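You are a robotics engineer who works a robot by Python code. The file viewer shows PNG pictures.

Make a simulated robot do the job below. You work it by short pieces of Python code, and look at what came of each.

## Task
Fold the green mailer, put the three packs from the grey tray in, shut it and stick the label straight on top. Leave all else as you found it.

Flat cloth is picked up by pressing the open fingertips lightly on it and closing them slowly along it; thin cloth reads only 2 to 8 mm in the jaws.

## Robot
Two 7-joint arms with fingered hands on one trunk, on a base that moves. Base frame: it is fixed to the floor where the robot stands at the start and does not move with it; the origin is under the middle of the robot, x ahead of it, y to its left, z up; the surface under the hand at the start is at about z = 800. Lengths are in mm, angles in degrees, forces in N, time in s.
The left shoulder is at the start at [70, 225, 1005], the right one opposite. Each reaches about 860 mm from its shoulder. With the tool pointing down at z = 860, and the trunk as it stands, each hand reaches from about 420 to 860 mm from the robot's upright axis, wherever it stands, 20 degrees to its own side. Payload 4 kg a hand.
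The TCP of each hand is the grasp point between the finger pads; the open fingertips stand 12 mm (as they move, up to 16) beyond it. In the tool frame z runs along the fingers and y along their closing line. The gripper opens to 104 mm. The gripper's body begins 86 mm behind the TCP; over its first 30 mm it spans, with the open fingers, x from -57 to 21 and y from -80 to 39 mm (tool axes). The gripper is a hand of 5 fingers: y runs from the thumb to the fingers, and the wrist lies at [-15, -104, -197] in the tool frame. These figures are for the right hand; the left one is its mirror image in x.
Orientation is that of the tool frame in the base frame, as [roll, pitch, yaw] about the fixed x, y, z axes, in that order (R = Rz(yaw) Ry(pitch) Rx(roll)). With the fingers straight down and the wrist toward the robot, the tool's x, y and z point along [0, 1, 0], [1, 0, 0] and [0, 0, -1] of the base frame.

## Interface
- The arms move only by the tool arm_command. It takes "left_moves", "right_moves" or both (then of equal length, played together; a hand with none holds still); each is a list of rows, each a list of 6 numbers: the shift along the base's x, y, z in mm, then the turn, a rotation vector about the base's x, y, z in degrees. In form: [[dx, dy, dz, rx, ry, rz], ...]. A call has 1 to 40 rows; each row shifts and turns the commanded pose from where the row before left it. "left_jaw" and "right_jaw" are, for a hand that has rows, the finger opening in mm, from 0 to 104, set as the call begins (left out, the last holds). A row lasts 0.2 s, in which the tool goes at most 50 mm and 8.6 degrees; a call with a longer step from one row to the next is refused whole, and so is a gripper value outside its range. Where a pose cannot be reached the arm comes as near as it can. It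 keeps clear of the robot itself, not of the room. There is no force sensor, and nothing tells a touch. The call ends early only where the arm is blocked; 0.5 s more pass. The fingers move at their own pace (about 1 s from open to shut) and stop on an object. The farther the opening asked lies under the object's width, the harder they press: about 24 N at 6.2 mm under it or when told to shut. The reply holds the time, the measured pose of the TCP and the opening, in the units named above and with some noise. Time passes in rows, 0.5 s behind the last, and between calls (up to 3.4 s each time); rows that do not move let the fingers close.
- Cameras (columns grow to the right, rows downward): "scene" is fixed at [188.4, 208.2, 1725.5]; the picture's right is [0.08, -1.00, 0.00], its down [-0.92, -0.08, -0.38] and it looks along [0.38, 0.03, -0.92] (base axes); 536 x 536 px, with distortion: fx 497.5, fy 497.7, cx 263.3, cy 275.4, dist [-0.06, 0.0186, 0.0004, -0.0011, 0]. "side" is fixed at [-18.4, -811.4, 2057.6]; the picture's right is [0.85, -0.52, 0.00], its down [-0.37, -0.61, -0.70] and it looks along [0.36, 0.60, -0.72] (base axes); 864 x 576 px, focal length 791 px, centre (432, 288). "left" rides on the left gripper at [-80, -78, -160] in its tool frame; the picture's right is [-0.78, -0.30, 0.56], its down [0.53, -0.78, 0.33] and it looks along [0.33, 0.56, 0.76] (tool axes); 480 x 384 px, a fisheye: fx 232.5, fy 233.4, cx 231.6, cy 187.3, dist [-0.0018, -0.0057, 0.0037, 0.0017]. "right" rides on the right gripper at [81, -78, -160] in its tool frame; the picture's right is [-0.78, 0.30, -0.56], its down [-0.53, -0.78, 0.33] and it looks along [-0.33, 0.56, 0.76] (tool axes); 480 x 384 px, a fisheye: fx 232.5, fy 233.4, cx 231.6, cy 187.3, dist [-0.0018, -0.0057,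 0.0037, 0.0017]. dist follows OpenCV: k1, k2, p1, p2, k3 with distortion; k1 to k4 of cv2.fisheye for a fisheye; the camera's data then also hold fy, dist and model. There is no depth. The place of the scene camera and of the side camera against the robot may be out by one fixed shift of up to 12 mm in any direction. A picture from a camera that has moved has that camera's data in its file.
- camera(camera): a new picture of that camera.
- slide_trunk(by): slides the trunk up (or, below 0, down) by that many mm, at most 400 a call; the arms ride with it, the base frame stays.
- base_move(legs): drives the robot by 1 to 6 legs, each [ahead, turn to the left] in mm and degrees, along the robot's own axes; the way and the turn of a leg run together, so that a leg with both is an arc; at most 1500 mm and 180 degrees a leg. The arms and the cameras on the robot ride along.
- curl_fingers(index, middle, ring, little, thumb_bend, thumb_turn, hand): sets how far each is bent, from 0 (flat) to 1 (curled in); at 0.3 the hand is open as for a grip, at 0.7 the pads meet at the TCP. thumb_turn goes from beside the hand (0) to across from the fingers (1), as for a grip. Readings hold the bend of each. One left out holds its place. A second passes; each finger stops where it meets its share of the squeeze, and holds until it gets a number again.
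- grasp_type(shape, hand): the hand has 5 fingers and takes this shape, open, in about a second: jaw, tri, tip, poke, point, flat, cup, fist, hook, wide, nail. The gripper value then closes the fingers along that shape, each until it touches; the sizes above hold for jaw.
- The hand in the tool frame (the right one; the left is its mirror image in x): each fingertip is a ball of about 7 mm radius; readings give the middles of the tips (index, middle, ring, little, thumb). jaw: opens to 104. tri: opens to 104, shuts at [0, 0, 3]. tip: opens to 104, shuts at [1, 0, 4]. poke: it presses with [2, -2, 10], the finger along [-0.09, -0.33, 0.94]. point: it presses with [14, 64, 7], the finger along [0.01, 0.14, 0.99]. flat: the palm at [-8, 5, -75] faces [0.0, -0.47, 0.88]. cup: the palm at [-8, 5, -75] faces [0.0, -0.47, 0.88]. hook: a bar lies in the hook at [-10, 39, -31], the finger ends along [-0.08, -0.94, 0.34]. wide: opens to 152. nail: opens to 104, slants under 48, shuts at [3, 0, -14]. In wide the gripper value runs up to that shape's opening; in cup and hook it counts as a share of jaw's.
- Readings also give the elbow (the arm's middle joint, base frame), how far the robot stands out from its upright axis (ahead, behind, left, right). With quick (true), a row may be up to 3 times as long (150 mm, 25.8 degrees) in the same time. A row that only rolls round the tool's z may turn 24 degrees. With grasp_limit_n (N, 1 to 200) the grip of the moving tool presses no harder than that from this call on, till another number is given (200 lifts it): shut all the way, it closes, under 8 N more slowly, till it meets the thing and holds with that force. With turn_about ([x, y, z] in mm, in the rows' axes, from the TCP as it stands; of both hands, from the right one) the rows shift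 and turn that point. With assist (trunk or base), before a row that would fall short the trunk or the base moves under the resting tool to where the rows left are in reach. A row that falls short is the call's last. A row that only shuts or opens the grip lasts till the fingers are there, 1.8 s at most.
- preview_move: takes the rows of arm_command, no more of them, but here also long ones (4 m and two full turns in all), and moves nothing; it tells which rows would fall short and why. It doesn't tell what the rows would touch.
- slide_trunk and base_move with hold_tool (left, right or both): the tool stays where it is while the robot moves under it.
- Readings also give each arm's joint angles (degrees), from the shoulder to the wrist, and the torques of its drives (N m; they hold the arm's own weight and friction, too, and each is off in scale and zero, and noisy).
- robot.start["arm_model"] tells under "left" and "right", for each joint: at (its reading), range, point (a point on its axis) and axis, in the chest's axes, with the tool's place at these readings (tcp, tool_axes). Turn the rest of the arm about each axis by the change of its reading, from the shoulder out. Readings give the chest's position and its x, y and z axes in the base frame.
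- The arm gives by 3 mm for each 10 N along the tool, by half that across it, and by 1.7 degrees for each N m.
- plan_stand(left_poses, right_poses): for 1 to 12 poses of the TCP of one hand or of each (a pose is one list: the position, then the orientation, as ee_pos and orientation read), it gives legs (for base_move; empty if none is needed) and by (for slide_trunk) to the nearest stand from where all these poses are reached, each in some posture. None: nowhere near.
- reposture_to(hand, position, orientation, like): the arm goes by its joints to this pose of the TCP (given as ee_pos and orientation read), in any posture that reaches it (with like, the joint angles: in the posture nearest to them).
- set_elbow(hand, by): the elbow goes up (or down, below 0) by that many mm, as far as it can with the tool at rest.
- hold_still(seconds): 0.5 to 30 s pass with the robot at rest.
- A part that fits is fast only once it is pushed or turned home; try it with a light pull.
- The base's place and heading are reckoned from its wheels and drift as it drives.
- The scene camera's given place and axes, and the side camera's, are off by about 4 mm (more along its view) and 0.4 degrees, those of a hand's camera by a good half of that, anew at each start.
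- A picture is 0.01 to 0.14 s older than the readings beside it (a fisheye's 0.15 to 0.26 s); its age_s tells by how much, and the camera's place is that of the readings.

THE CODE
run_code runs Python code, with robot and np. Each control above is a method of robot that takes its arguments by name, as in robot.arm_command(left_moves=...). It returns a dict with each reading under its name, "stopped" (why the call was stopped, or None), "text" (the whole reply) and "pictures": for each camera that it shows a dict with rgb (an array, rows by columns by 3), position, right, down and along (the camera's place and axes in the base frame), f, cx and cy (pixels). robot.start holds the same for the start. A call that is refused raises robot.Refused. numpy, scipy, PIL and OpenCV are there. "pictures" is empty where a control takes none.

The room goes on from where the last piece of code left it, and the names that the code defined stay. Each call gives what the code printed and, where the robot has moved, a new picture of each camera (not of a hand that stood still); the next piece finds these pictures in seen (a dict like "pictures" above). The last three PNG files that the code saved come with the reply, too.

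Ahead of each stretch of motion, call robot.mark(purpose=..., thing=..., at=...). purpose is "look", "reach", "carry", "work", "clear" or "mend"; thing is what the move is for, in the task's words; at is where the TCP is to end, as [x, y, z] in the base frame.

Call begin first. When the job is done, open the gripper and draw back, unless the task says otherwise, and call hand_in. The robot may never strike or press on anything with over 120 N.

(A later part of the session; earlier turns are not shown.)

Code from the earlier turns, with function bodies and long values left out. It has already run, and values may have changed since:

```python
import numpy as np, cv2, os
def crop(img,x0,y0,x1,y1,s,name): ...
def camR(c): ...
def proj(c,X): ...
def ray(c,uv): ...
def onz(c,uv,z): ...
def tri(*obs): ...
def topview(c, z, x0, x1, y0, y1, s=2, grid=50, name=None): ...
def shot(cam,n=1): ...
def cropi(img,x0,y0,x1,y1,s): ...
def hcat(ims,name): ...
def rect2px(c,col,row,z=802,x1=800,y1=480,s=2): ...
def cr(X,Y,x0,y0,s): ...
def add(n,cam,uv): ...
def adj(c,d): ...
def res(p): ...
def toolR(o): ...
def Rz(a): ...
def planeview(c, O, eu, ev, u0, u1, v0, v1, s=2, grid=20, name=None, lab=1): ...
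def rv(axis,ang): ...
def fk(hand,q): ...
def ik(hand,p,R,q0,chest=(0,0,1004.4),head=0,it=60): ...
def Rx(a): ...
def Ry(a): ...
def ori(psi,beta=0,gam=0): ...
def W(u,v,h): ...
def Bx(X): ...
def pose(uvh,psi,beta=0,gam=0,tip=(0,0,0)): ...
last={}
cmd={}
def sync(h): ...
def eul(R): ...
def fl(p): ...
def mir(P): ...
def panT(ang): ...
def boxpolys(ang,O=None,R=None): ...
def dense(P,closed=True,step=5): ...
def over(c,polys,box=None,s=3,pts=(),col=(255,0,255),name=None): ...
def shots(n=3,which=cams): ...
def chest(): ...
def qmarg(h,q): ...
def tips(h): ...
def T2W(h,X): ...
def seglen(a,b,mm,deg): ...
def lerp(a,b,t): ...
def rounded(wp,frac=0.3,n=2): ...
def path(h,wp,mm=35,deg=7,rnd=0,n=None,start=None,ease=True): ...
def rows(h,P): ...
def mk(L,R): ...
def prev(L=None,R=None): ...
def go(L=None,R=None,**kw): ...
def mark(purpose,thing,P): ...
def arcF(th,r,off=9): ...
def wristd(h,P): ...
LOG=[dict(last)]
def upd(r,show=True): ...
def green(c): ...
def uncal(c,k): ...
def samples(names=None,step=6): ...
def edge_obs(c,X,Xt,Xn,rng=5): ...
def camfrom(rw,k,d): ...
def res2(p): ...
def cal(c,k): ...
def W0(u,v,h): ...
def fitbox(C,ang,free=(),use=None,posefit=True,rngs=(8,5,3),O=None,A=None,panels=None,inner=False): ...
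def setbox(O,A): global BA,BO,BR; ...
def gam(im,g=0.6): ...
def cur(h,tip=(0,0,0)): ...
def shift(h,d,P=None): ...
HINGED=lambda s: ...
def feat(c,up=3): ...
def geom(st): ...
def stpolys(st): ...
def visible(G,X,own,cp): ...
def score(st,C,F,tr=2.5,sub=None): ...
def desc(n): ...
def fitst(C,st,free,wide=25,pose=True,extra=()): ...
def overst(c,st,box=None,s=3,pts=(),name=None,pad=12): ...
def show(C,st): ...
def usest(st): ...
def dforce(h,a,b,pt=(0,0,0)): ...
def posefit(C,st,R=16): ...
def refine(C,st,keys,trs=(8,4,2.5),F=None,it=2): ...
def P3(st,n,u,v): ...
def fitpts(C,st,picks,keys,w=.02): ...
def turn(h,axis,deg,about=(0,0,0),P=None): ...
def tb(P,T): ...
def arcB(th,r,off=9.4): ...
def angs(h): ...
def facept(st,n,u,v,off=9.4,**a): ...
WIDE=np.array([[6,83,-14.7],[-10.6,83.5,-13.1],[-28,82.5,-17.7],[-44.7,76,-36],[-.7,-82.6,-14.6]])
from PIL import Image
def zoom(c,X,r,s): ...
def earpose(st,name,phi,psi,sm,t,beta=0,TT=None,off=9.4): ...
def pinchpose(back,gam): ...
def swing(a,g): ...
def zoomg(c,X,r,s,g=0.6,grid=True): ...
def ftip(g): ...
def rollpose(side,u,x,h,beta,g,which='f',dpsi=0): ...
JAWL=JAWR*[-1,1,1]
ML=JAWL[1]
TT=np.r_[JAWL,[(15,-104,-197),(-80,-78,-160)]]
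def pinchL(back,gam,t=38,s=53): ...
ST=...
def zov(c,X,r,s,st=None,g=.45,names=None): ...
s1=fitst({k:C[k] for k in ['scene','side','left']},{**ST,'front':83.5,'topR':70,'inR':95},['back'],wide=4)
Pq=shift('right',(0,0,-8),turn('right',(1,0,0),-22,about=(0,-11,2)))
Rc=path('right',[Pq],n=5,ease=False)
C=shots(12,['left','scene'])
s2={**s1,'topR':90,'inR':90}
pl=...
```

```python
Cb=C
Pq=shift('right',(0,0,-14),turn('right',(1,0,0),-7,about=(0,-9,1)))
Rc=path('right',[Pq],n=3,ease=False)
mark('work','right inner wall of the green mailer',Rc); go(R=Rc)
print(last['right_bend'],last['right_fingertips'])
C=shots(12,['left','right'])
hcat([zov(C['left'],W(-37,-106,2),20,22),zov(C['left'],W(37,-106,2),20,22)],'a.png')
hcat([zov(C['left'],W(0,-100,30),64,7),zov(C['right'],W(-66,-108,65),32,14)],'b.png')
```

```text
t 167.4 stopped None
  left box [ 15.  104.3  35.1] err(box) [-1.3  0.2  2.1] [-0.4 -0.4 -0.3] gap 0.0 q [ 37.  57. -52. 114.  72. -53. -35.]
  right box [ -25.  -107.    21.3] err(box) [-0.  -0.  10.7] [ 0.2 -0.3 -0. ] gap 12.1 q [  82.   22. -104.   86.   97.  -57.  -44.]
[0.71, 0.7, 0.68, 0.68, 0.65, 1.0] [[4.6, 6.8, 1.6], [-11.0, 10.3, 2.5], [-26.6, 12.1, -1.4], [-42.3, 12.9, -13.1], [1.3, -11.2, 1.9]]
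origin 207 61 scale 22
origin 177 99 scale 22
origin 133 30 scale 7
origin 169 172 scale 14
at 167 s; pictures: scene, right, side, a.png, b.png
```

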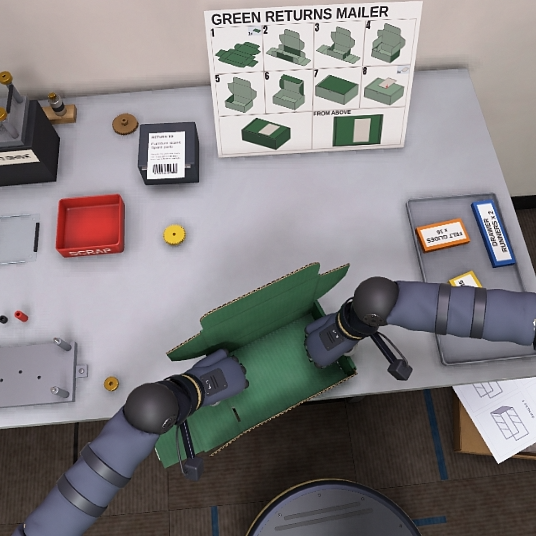

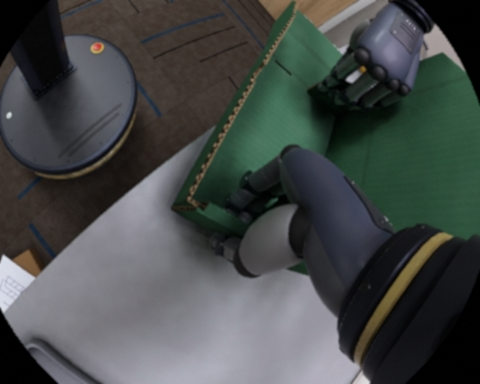

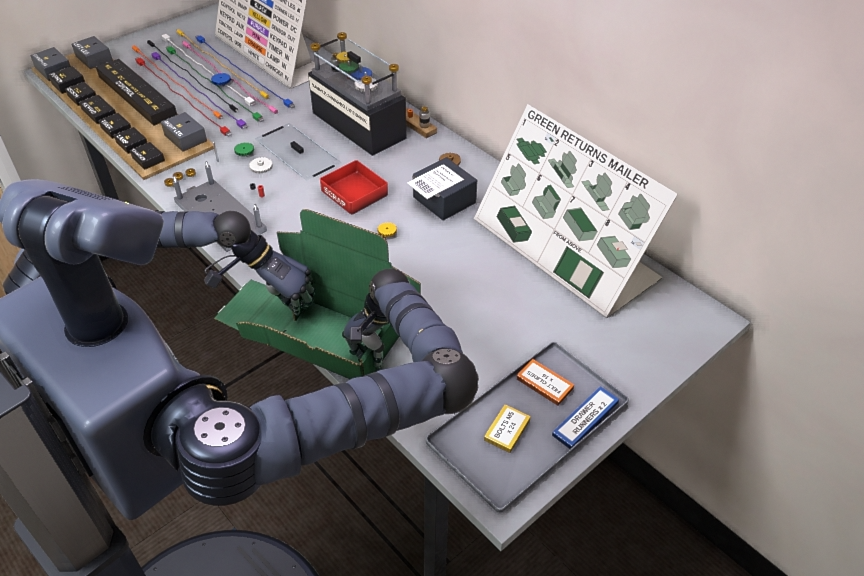

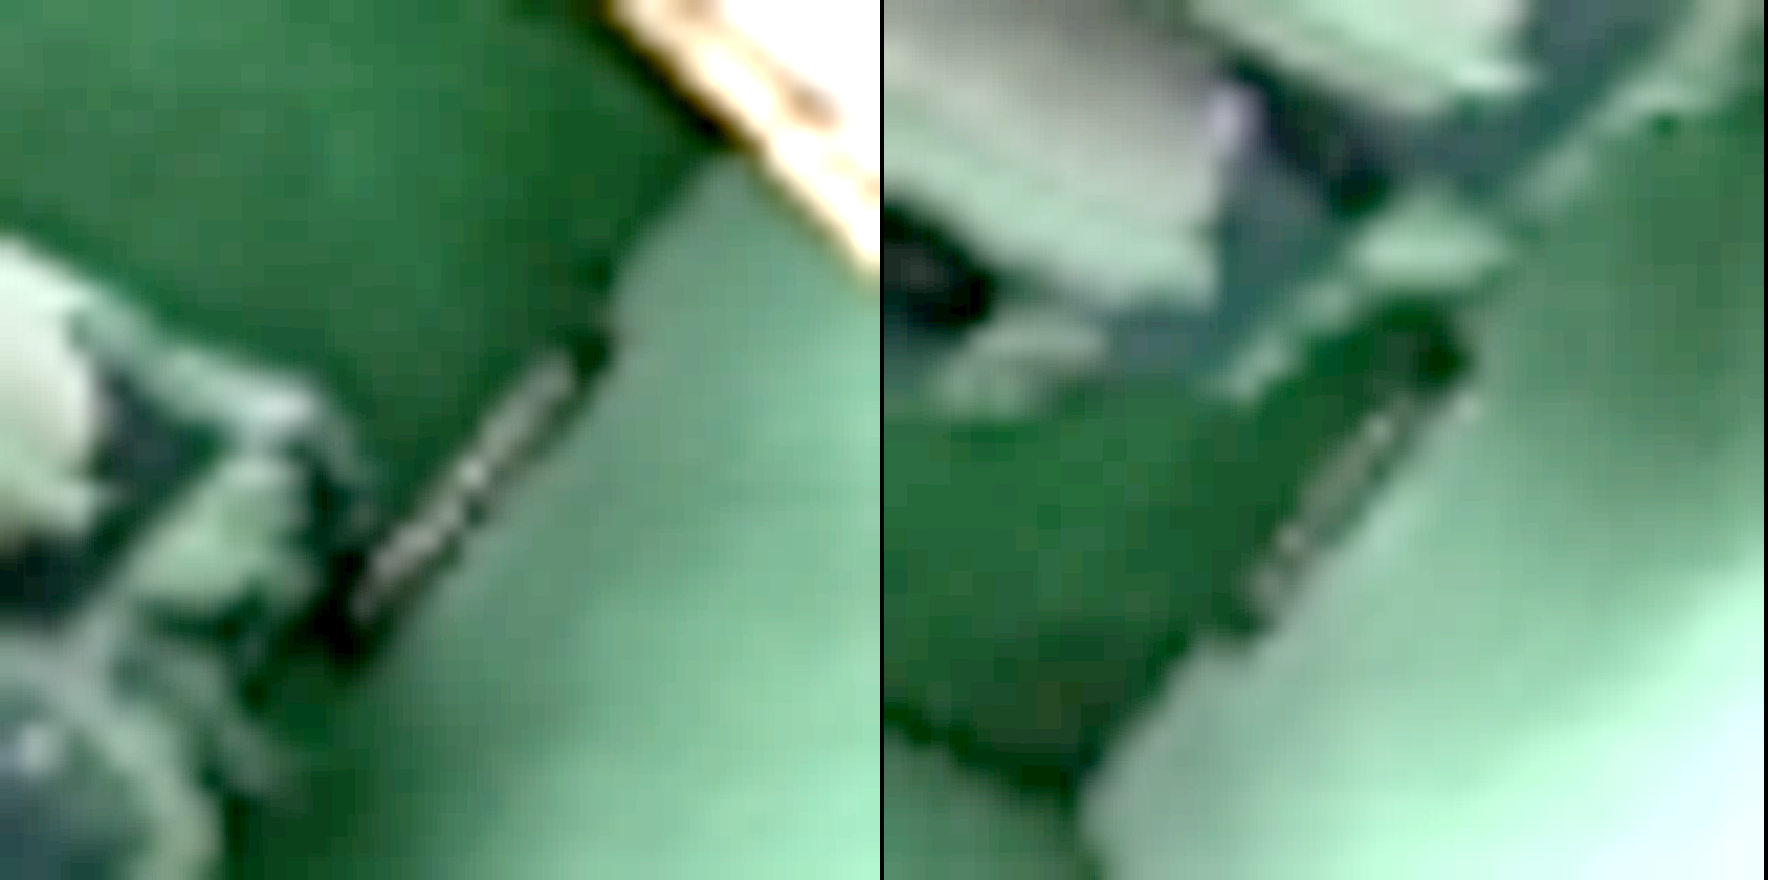

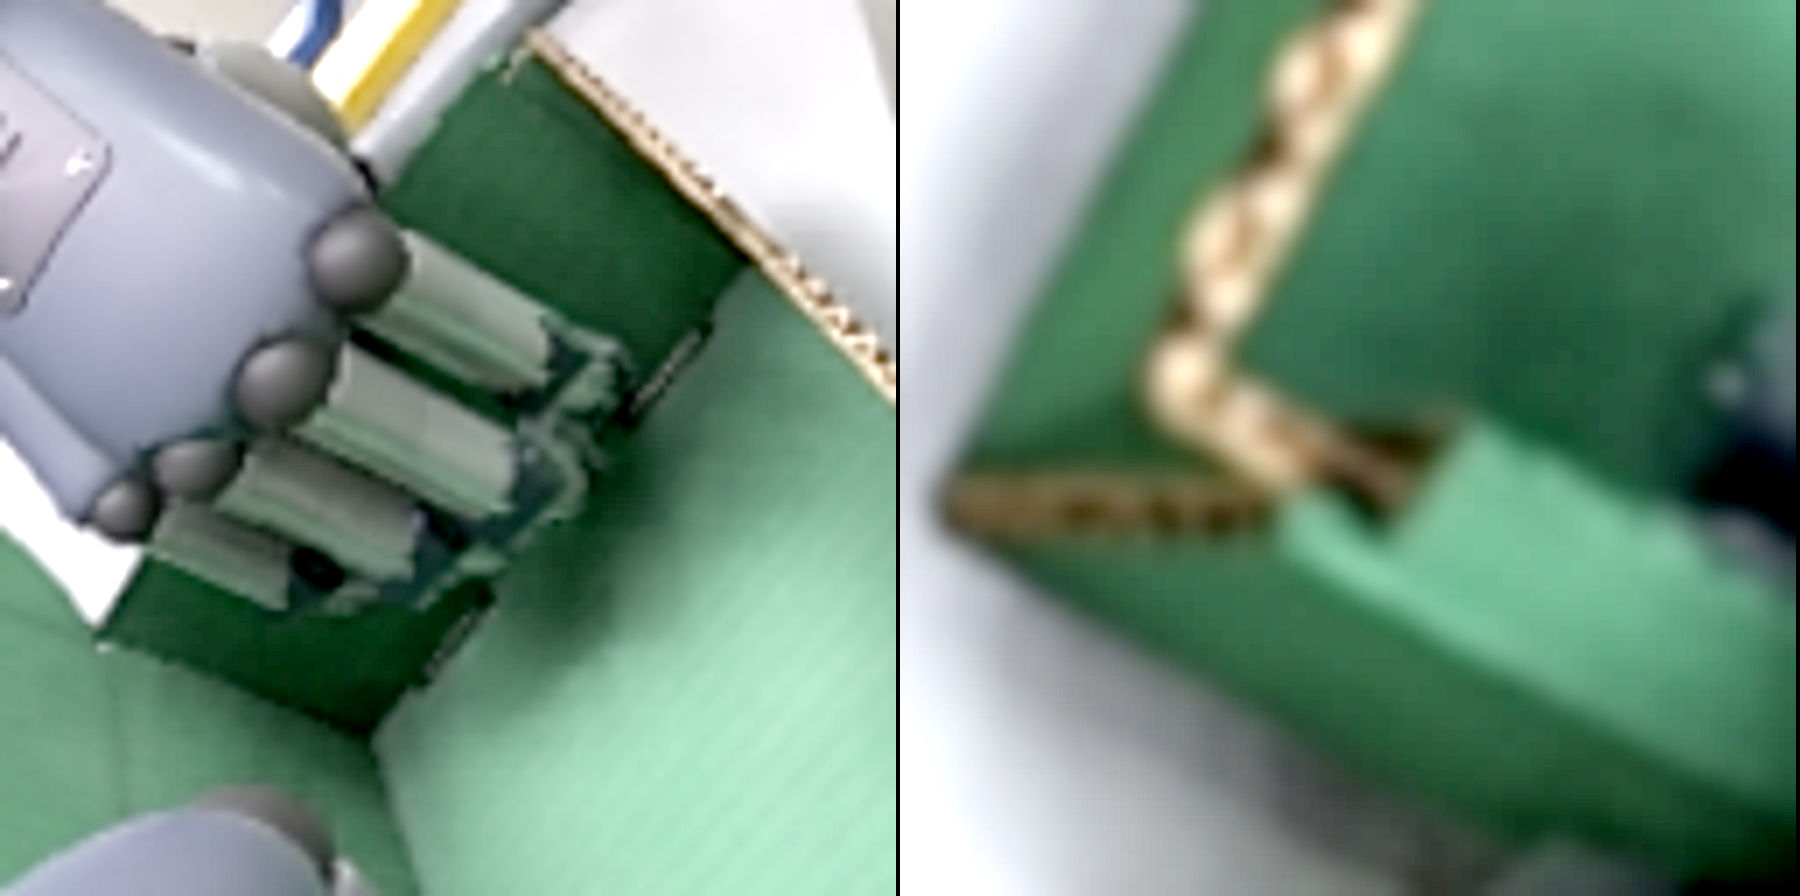

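```python
for a,b in zip(LOG[:-1],LOG[1:]):
    for h in ['left','right']:
        if a.get('time_s') and b.get('time_s') and abs(a[h+'_finger_gap']-b[h+'_finger_gap'])>8: print(h,a['time_s'],b['time_s'],a[h+'_finger_gap'],b[h+'_finger_gap'],b[h+'_shape'])
C=shots(3)
ST=fitst({k:C[k] for k in ['scene','side','left']},{**s2},['back','front','efL'],wide=5)
ST['front']=min(ST['front'],84.)
usest(ST)
def earpose4(st,name,phi,psi,sm,t,beta,TT,off=9.0):
    side=1 if name[-1]=='L' else -1; fb=-1 if name[1]=='f' else 1
    a={name:phi}
    p=facept(st,name,fb*(71+t),side*(109+sm),off,**a); p0=facept(st,name,fb*(71+t),side*(109+sm),0,**a)
    n=(p0-p)/np.linalg.norm(p0-p); e=facept(st,name,fb*(71+t),side*(110+sm),0,**a)-p0
    P=pose(p,psi,beta,0,TT[1]); T=np.array([Bx(P[0]+P[1]@x) for x in TT[:4]])
    lead=max([(x-p)@n for x in T if 10<sm+(x-p)@e<66])
    nh=np.array([n[0],n[1],0]);nh/=nh@n
    return pose(p-lead*nh,psi,beta,0,TT[1])
arc=[earpose4(ST,'efL',f,ps,sm,20,0,JAWL) for f,ps,sm in [(-8,-80,40),(15,-80,35),(40,-80,32),(68,-82,33),(95,-92,38),(120,-106,51),(145,-116,57),(160,-120,57),(176,-122,57)]]
a0=shift('left',(-14,0,2),arc[0])
wp=[shift('left',(0,6,25)),pose((5,128,92),-90,0,4),pose((-70,130,98),-84,0,0,ML),pose((-135,150,75),-80,0,0,ML),a0]
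L1=[cmd['left']]+path('left',wp,mm=38,deg=7.5,rnd=0.3)
L2=path('left',arc,mm=19,deg=7,start=L1[-1])
for P in L1+L2: print(tb(P,TT).astype(int).tolist())
print(wristd('left',L1+L2),len(L1),len(L2))
r=prev(L=L1+L2)
```

```text
left 44.1 50.7 151.1 60.2 wide
right 50.7 51.6 98.6 0.0 flat
right 51.6 52.9 0.0 56.5 fingers
left 52.9 55.4 60.2 0.0 wide
right 58.4 59.7 55.4 149.3 fingers
right 59.7 60.2 149.3 164.3 fingers
left 67.2 69.7 0.0 105.5 wide
left 71.4 75.5 104.4 0.1 wide
left 87.8 90.5 0.1 106.9 wide
right 110.7 111.6 162.4 150.8 wide
right 121.7 123.1 151.3 117.8 wide
right 123.1 123.7 117.8 98.4 wide
right 123.7 125.1 98.4 55.8 wide
right 125.1 128.6 55.8 0.0 wide
right 128.6 134.2 0.0 151.8 wide
right 138.3 141.8 150.9 44.3 wide
left 152.6 153.9 105.3 72.8 wide
left 153.9 157.0 72.8 0.0 wide
right 160.6 162.1 46.5 30.2 wide
right 162.1 164.0 30.2 18.4 wide
{'x': 371.6, 'y': 192.7, 'z': 802.4, 'A': 31.4, 'front': 88.0, 'efL': -9.0, 'efR': 90.0, 'pitch': 0.0, 'roll': 0.0, 'back': 89.5, 'lid': 1.5, 'tuck': 0.0, 'outL': 0.0, 'outR': 90.0, 'dustL': 0.0, 'dustR': -2.5, 'ebR': 90.0, 'ebL': 90.0, 'topR': 90.0, 'inR': 90.0} start-frame [-63.6  46.   -0. ]
[[10, 42, 29], [27, 42, 31], [43, 41, 39], [53, 43, 61], [18, 161, 31], [-7, 206, 229], [-93, 182, 173]]
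[[10, 47, 46], [26, 47, 49], [42, 45, 56], [53, 48, 78], [18, 166, 49], [-7, 210, 246], [-93, 186, 191]]
[[1, 63, 77], [18, 63, 78], [34, 62, 84], [47, 65, 104], [7, 182, 79], [-1, 226, 278], [-91, 201, 230]]
[[-24, 84, 90], [-7, 85, 90], [10, 84, 95], [24, 88, 114], [-21, 203, 91], [-19, 248, 290], [-111, 219, 248]]
[[-52, 104, 95], [-35, 105, 94], [-18, 105, 99], [-4, 109, 118], [-53, 223, 96], [-47, 268, 295], [-139, 236, 256]]
[[-82, 121, 94], [-65, 123, 93], [-48, 123, 98], [-34, 128, 117], [-87, 240, 95], [-79, 285, 294], [-171, 250, 256]]
[[-113, 136, 90], [-96, 138, 89], [-79, 139, 93], [-64, 144, 112], [-123, 254, 91], [-114, 300, 290], [-204, 262, 253]]
[[-141, 143, 72], [-124, 146, 71], [-107, 147, 75], [-93, 153, 94], [-155, 261, 73], [-147, 307, 272], [-236, 266, 235]]
[[-152, 142, 39], [-135, 145, 38], [-118, 147, 42], [-104, 153, 61], [-167, 260, 40], [-160, 306, 239], [-249, 264, 202]]
[[-152, 140, 21], [-135, 143, 20], [-119, 145, 24], [-104, 150, 43], [-167, 258, 22], [-160, 304, 221], [-249, 262, 184]]
[[-143, 140, 20], [-127, 143, 19], [-110, 145, 23], [-95, 150, 42], [-158, 258, 21], [-151, 304, 220], [-240, 262, 183]]
[[-127, 146, 20], [-110, 149, 19], [-93, 151, 23], [-79, 156, 42], [-142, 264, 21], [-134, 310, 220], [-224, 268, 183]]
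[[-110, 150, 21], [-93, 153, 20], [-76, 155, 24], [-62, 160, 43], [-125, 268, 22], [-118, 314, 221], [-207, 272, 184]]
[[-92, 150, 22], [-75, 153, 21], [-58, 155, 25], [-44, 160, 44], [-107, 268, 23], [-100, 314, 222], [-189, 272, 185]]
[[-78, 140, 23], [-61, 143, 22], [-44, 145, 26], [-29, 150, 45], [-90, 259, 24], [-82, 305, 223], [-172, 264, 186]]
[[-64, 131, 24], [-47, 133, 23], [-30, 134, 27], [-15, 139, 46], [-73, 250, 25], [-64, 295, 224], [-155, 257, 187]]
[[-56, 121, 25], [-39, 121, 24], [-22, 120, 28], [-7, 124, 47], [-52, 240, 26], [-37, 284, 225], [-132, 256, 188]]
[[-49, 112, 25], [-32, 110, 24], [-15, 107, 28], [0, 109, 47], [-31, 230, 26], [-12, 272, 225], [-109, 255, 188]]
[[-43, 104, 26], [-26, 100, 25], [-10, 96, 29], [6, 95, 48], [-12, 219, 27], [12, 259, 226], [-86, 253, 189]]
[[-40, 94, 26], [-24, 88, 25], [-8, 82, 29], [7, 80, 48], [4, 205, 27], [32, 241, 226], [-66, 247, 189]]
[[-42, 81, 25], [-26, 73, 24], [-11, 65, 28], [3, 62, 47], [15, 186, 26], [47, 219, 225], [-50, 236, 188]]
[[-53, 68, 23], [-39, 59, 22], [-25, 50, 26], [-10, 45, 45], [12, 167, 24], [48, 198, 223], [-47, 224, 186]]
[[-61, 63, 22], [-47, 54, 21], [-33, 44, 25], [-18, 38, 44], [7, 160, 23], [43, 190, 222], [-51, 218, 185]]
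[388. 381. 375. 353. 325. 295. 266. 244. 250. 261. 268. 282. 296. 310. 323. 338. 360. 382. 403. 422. 438. 441. 439.] 10 13
PREVIEW: every row is in reach
left fingertips at the last pose, as now bent (base frame): [[286.0, 269.0, 822.0], [303.0, 271.0, 824.0], [319.0, 272.0, 827.0], [333.0, 273.0, 840.0], [292.0, 281.0, 824.0]]
at 167 s; pictures: scene, side
```

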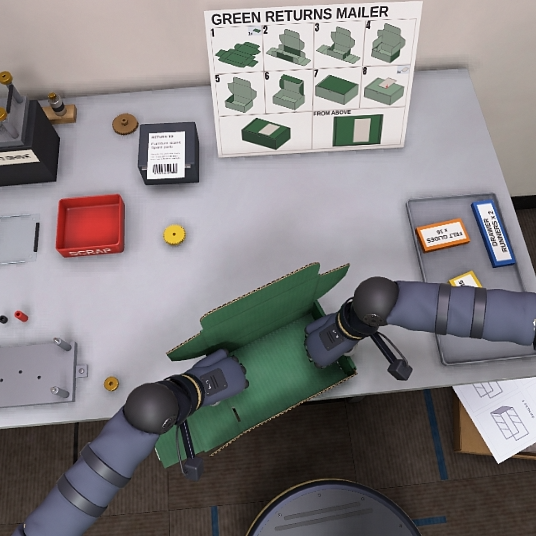

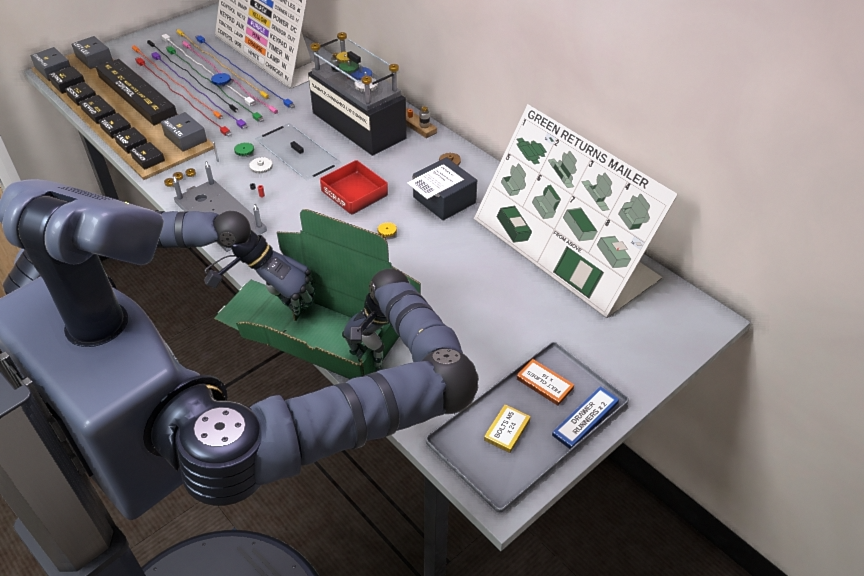

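```python
mark('reach','front left ear of the green mailer',L1); go(L=L1,left_jaw=104)
mark('work','front left ear of the green mailer',L2); go(L=L2)
C=shots(3)
ST=fitst(C,{**ST,'ebL':83,'efL':165,'back':86},['back','front','ebL','efL'],wide=10)
show(C,ST)
```

```text
t 175.4 stopped None
  left box [-160.   200.4   28.4] err(box) [-3.5  1.6  4. ] [-0.4 -0.1 -0.1] gap 99.1 q [ 15.  89. -58. 140.  62. -28. -10.]
  right box [ -24.1 -109.9   20.8] err(box) [ 0.   0.1 10.2] [ 0.3 -0.3 -0. ] gap 12.0 q [  82.   22. -104.   87.   97.  -57.  -44.]
t 178.5 stopped None
  left box [-24.8 110.2  25.8] err(box) [-0.2  0.6  0.6] [-0.3 -0.1 -0.1] gap 95.7 q [ 43.  50. -56. 101.  96. -75. -68.]
  right box [ -24.3 -107.9   21.5] err(box) [-0.2  2.1 10.9] [ 0.3 -0.3  0.1] gap 11.5 q [  82.   22. -104.   86.   97.  -57.  -44.]
{'x': 371.2, 'y': 192.4, 'z': 802.4, 'A': 32.5, 'front': 87.5, 'efL': 174.0, 'efR': 90.0, 'pitch': 0.0, 'roll': 0.0, 'back': 89.5, 'lid': 1.5, 'tuck': 0.0, 'outL': 0.0, 'outR': 90.0, 'dustL': 0.0, 'dustR': -2.5, 'ebR': 90.0, 'ebL': 83.0, 'topR': 90.0, 'inR': 90.0} start-frame [-64.1  45.8  -0. ]
at 180 s; pictures: scene, left, side, a.png, b.png
```

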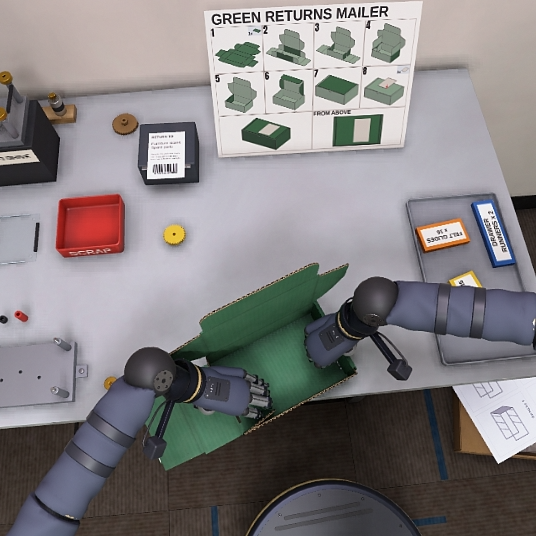

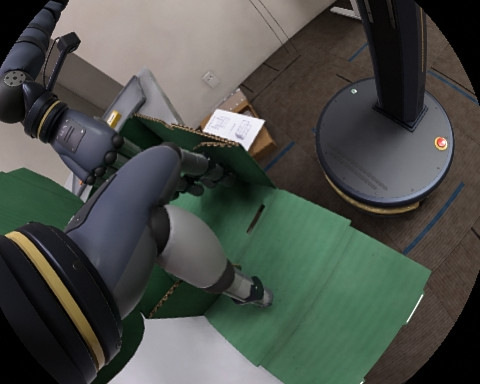

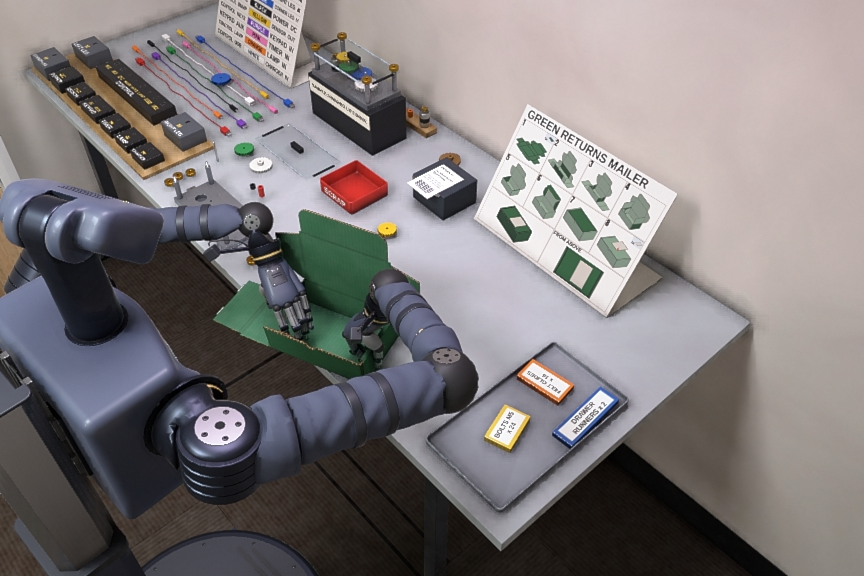

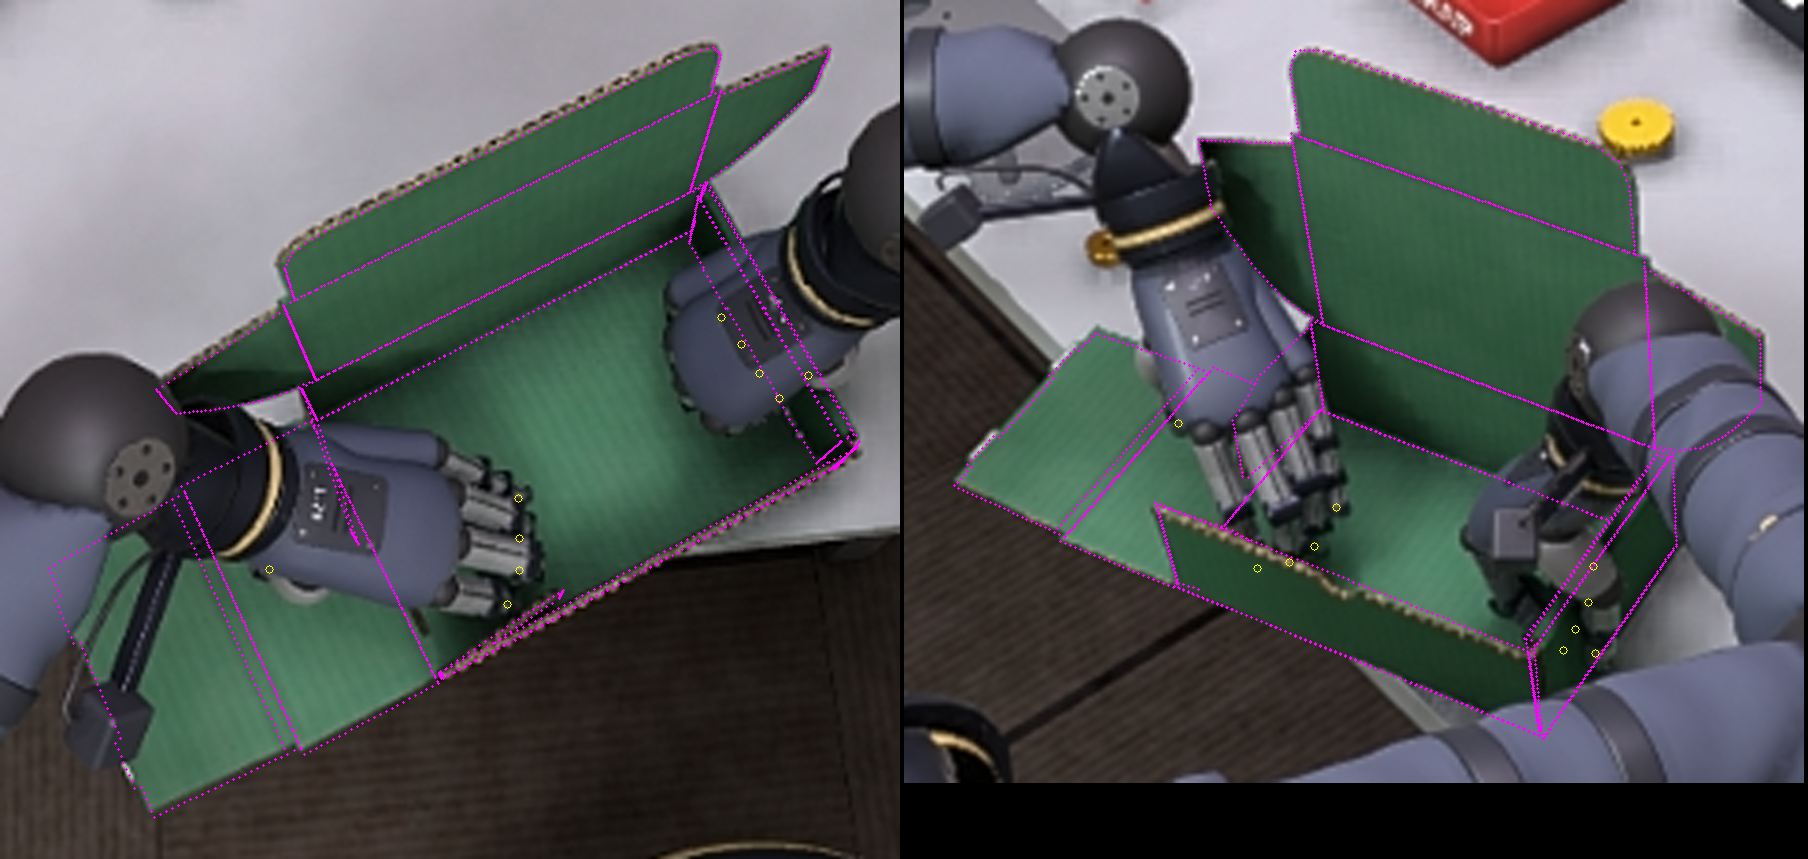

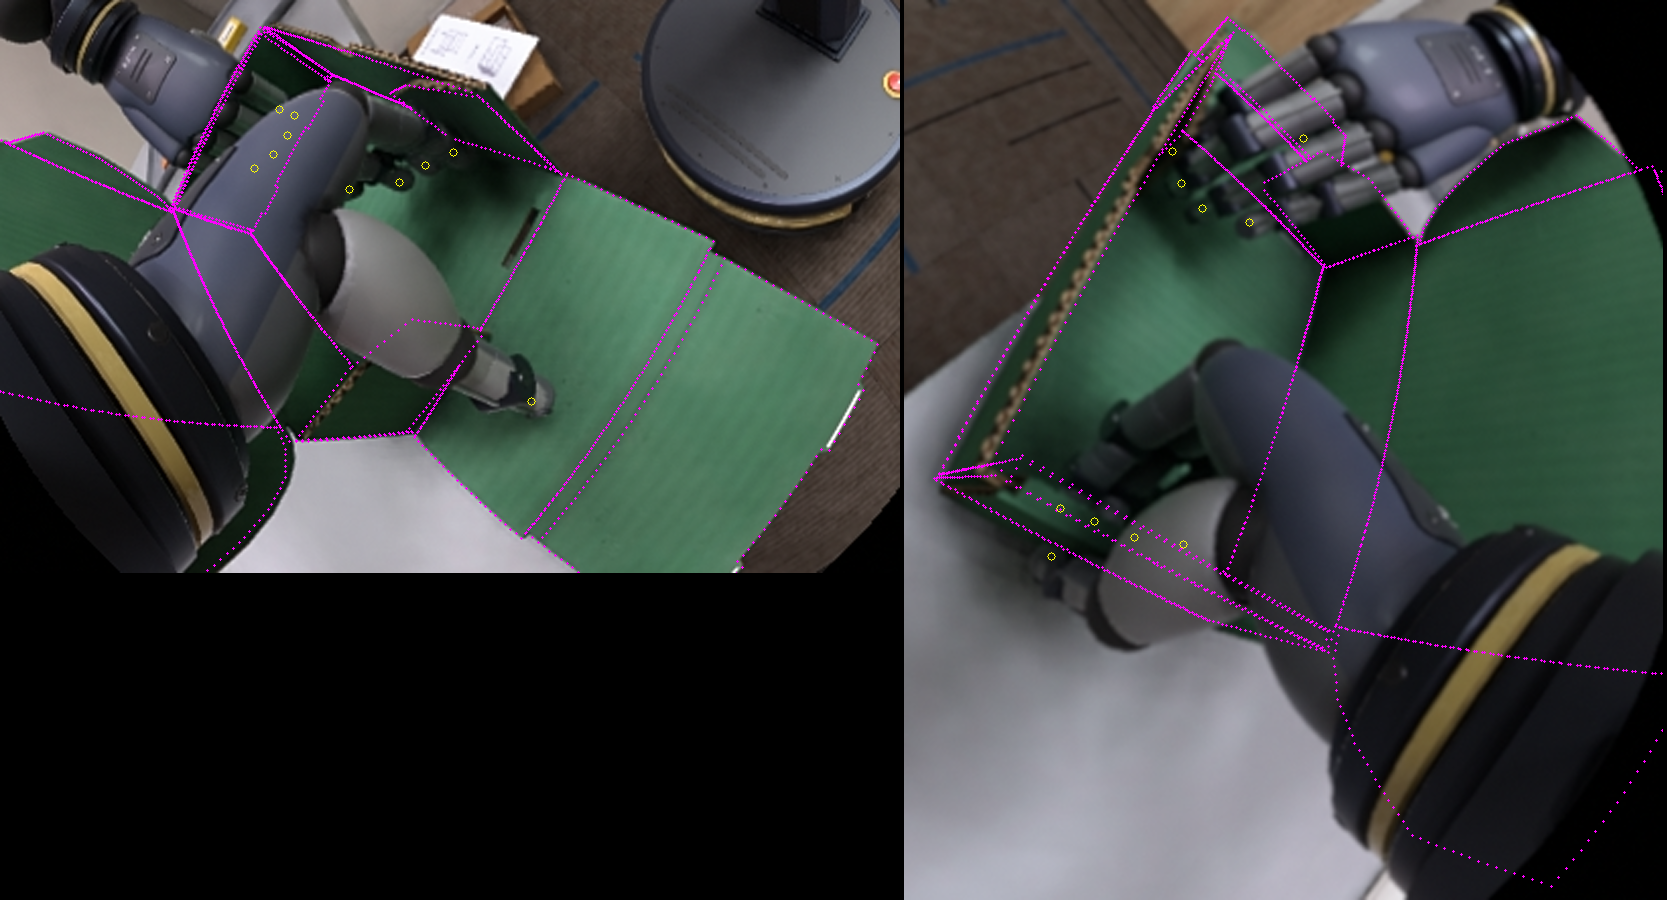

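```python
ST['front']=84.5;ST['A']=32.2;usest(ST)
WL=WIDE*[-1,1,1];MW=WL[1]
La=path('left',[pose((-29,84,26),-107,0,0,ML),pose((-36,125,27),-93,1,0,ML),pose((-36,185,32),-90,7,0,ML)],mm=30,deg=7,rnd=0.3)
Lb=path('left',[pose((-28,250,32),-90,20,0,MW),pose((-27,285,5),-90,30,0,MW),pose((-27,275,-25),-90,35,0,MW),pose((-27,240,-25),-90,35,0,MW)],mm=32,deg=7,rnd=0.3,start=La[-1])
Ph=pose((-24,-111.5+16,33),88,-6)
Rb=path('right',[shift('right',(0,0,14)),Ph],n=4,ease=False)
for P in Lb: print(tb(P,WL).astype(int).tolist())
print(wristd('left',La+Lb))
r=prev(L=La+Lb)
if 'short' not in r['text']:
    mark('clear','front left ear of the green mailer',La); go(L=La)
    mark('reach','left side wall of the green mailer',Lb); go(L=Lb,R=Rb,left_jaw=152,right_jaw=104)
    C=shots(4)
    ST=fitst(C,{**ST,'efL':86},['back','front','ebL','efL'],wide=10)
    show(C,ST)
```

```text
[[-52, 177, 50], [-35, 177, 49], [-18, 178, 53], [-1, 188, 70], [-45, 341, 24]]
[[-49, 205, 44], [-32, 204, 43], [-15, 206, 47], [2, 217, 63], [-42, 366, 6]]
[[-46, 233, 36], [-30, 232, 35], [-12, 234, 39], [4, 246, 54], [-40, 391, -14]]
[[-45, 259, 25], [-28, 258, 24], [-11, 261, 28], [6, 274, 42], [-38, 412, -39]]
[[-44, 278, 8], [-27, 277, 7], [-10, 280, 10], [7, 295, 23], [-37, 424, -71]]
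[[-44, 279, -14], [-27, 277, -15], [-10, 281, -12], [7, 296, 0], [-37, 417, -105]]
[[-44, 256, -24], [-27, 254, -25], [-10, 258, -22], [7, 274, -11], [-37, 391, -119]]
[[-44, 241, -24], [-27, 240, -25], [-10, 243, -22], [7, 259, -11], [-37, 377, -119]]
[431. 419. 406. 391. 375. 370. 375. 379. 391. 418. 449. 484. 522. 551. 552. 545.]
PREVIEW: every row is in reach
left fingertips at the last pose, as now bent (base frame): [[194.0, 389.0, 741.0], [214.0, 390.0, 750.0], [226.0, 400.0, 752.0], [232.0, 419.0, 767.0], [152.0, 467.0, 683.0]]
t 184.5 stopped None
  left box [-48.9 244.1  28.5] err(box) [-1.9  0.1 -0.3] [-0.1 -0.1 -0.2] gap 99.8 q [ 17.  85. -47. 115. 119. -40. -73.]
  right box [ -25.2 -107.4   21.4] err(box) [-0.1  2.2 10.8] [ 0.3 -0.3  0.1] gap 11.5 q [  82.   22. -104.   86.   97.  -57.  -44.]
t 187.3 stopped None
  left box [-38.9 301.6 -84.8] err(box) [-1.3  0.7 -1.2] [-0.1 -0.1 -0.1] gap 150.9 q [  -3.   61.  -29.   70.  151.  -70. -125.]
  right box [-24.2 -95.8  32.8] err(box) [-0.2 -0.3 -0.2] [-0.  0.  0.] gap 99.6 q [ 78.  26. -98.  87. 105. -55. -53.]
{'x': 374.7, 'y': 196.3, 'z': 802.4, 'A': 31.8, 'front': 84.5, 'efL': 95.5, 'efR': 90.0, 'pitch': 0.0, 'roll': 0.0, 'back': 80.5, 'lid': 1.5, 'tuck': 0.0, 'outL': 0.0, 'outR': 90.0, 'dustL': 0.0, 'dustR': -2.5, 'ebR': 90.0, 'ebL': 81.5, 'topR': 90.0, 'inR': 90.0} start-frame [-59.7  48.6  -0. ]
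at 187 s; pictures: scene, right, left, side, a.png, b.png
```

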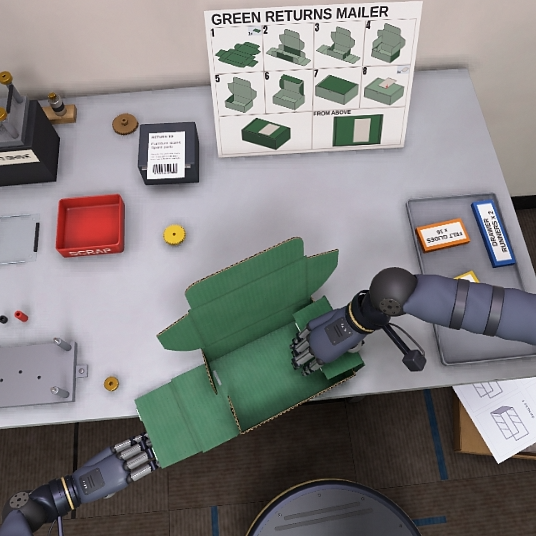

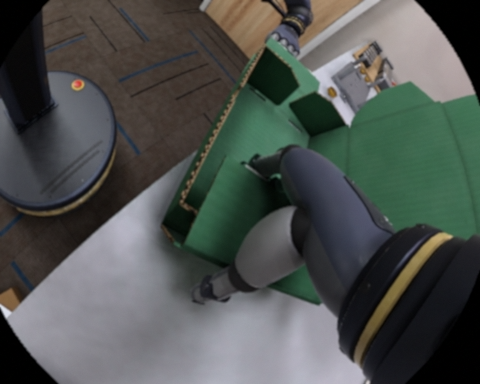

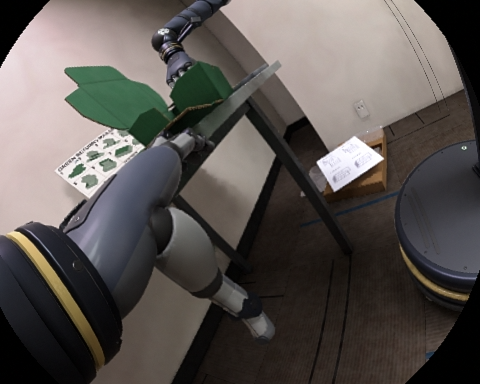

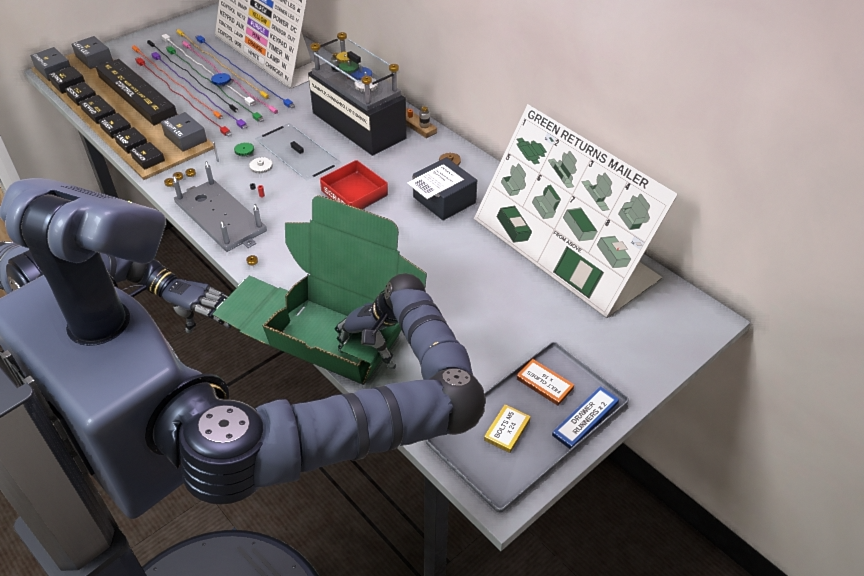

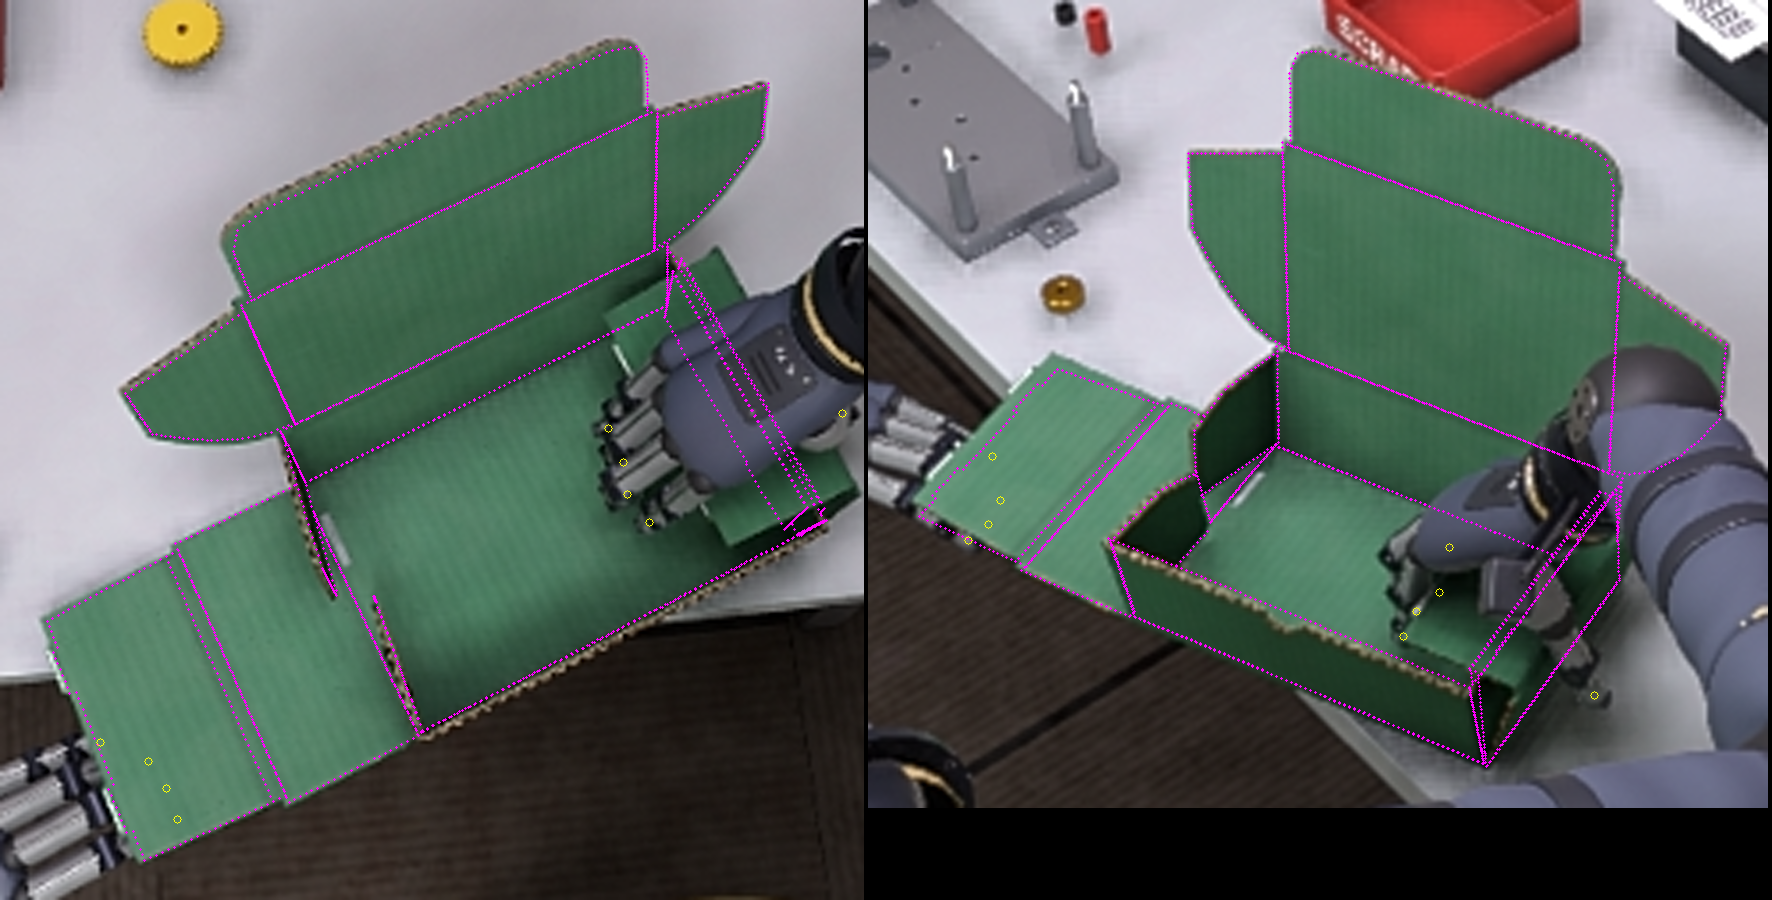

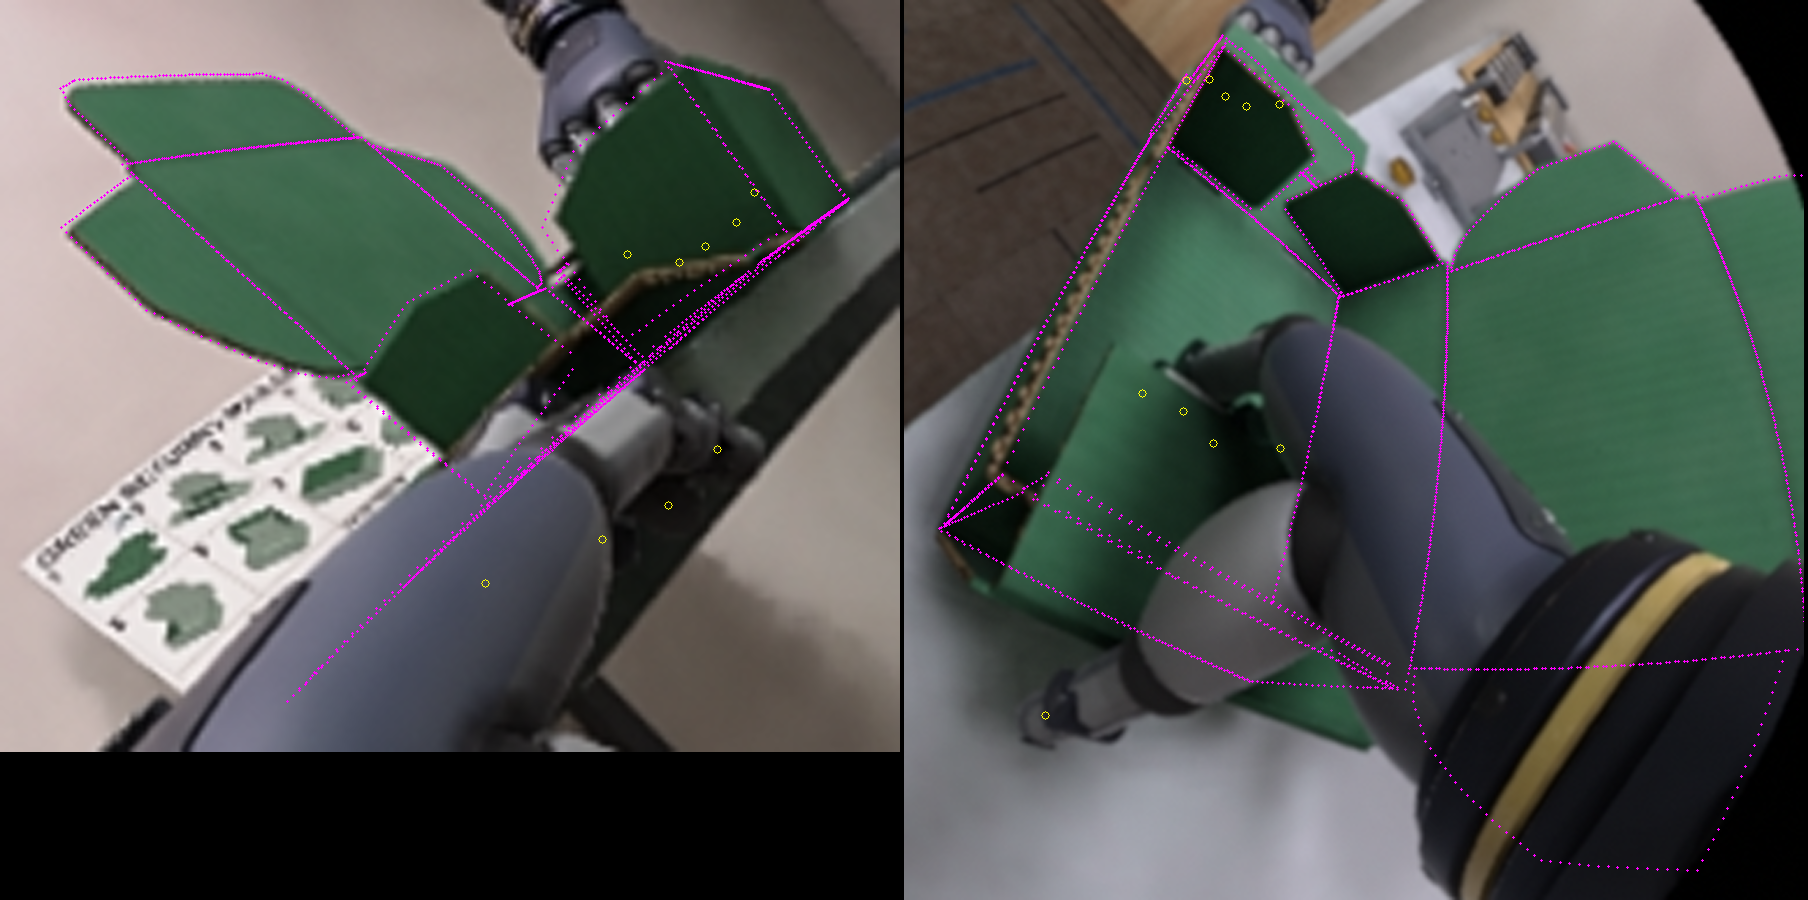

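```python
usest(ST)
X=W(0,-95,55)
hcat([zoomg(C['scene'],X,56,8,.5),zoomg(C['side'],X,56,8,.5)],'a.png')
hcat([zoomg(C['right'],X,112,4,.5)],'b.png')
# finger joints from the hand camera (index plane)
def toolpt(c,h,uv,x):
    p=np.array(last[h+'_ee_pos']);R=toolR(last[h+'_orientation']);o=R.T@(c['position']-p);d=R.T@ray(c,uv);return (o+d*(x-o[0])/d[0]).round(0)
for nm,uv in [('MCP',(289,152)),('PIP20',(247,173)),('DIP20',(230,193))]: print(nm,toolpt(C['right'],'right',uv,8))
print([Bx(t).round(0) for t in tips('right')],[Bx(t).round(0) for t in tips('left')])
```

```text
origin 268 282 scale 8
origin 316 281 scale 8
origin 154 125 scale 4
MCP [  8.  38. -73.]
PIP20 [  8.  44. -22.]
DIP20 [ 8. 30. -4.]
[array([-33., -40.,  24.]), array([-15., -37.,  24.]), array([ -0., -42.,  27.]), array([ 16., -40.,  46.]), array([ -30., -154.,   37.])] [array([-52., 240., -24.]), array([-35., 240., -27.]), array([-19., 242., -23.]), array([ -1., 259., -12.]), array([ -47.,  378., -120.])]
at 187 s; pictures: a.png, b.png
```

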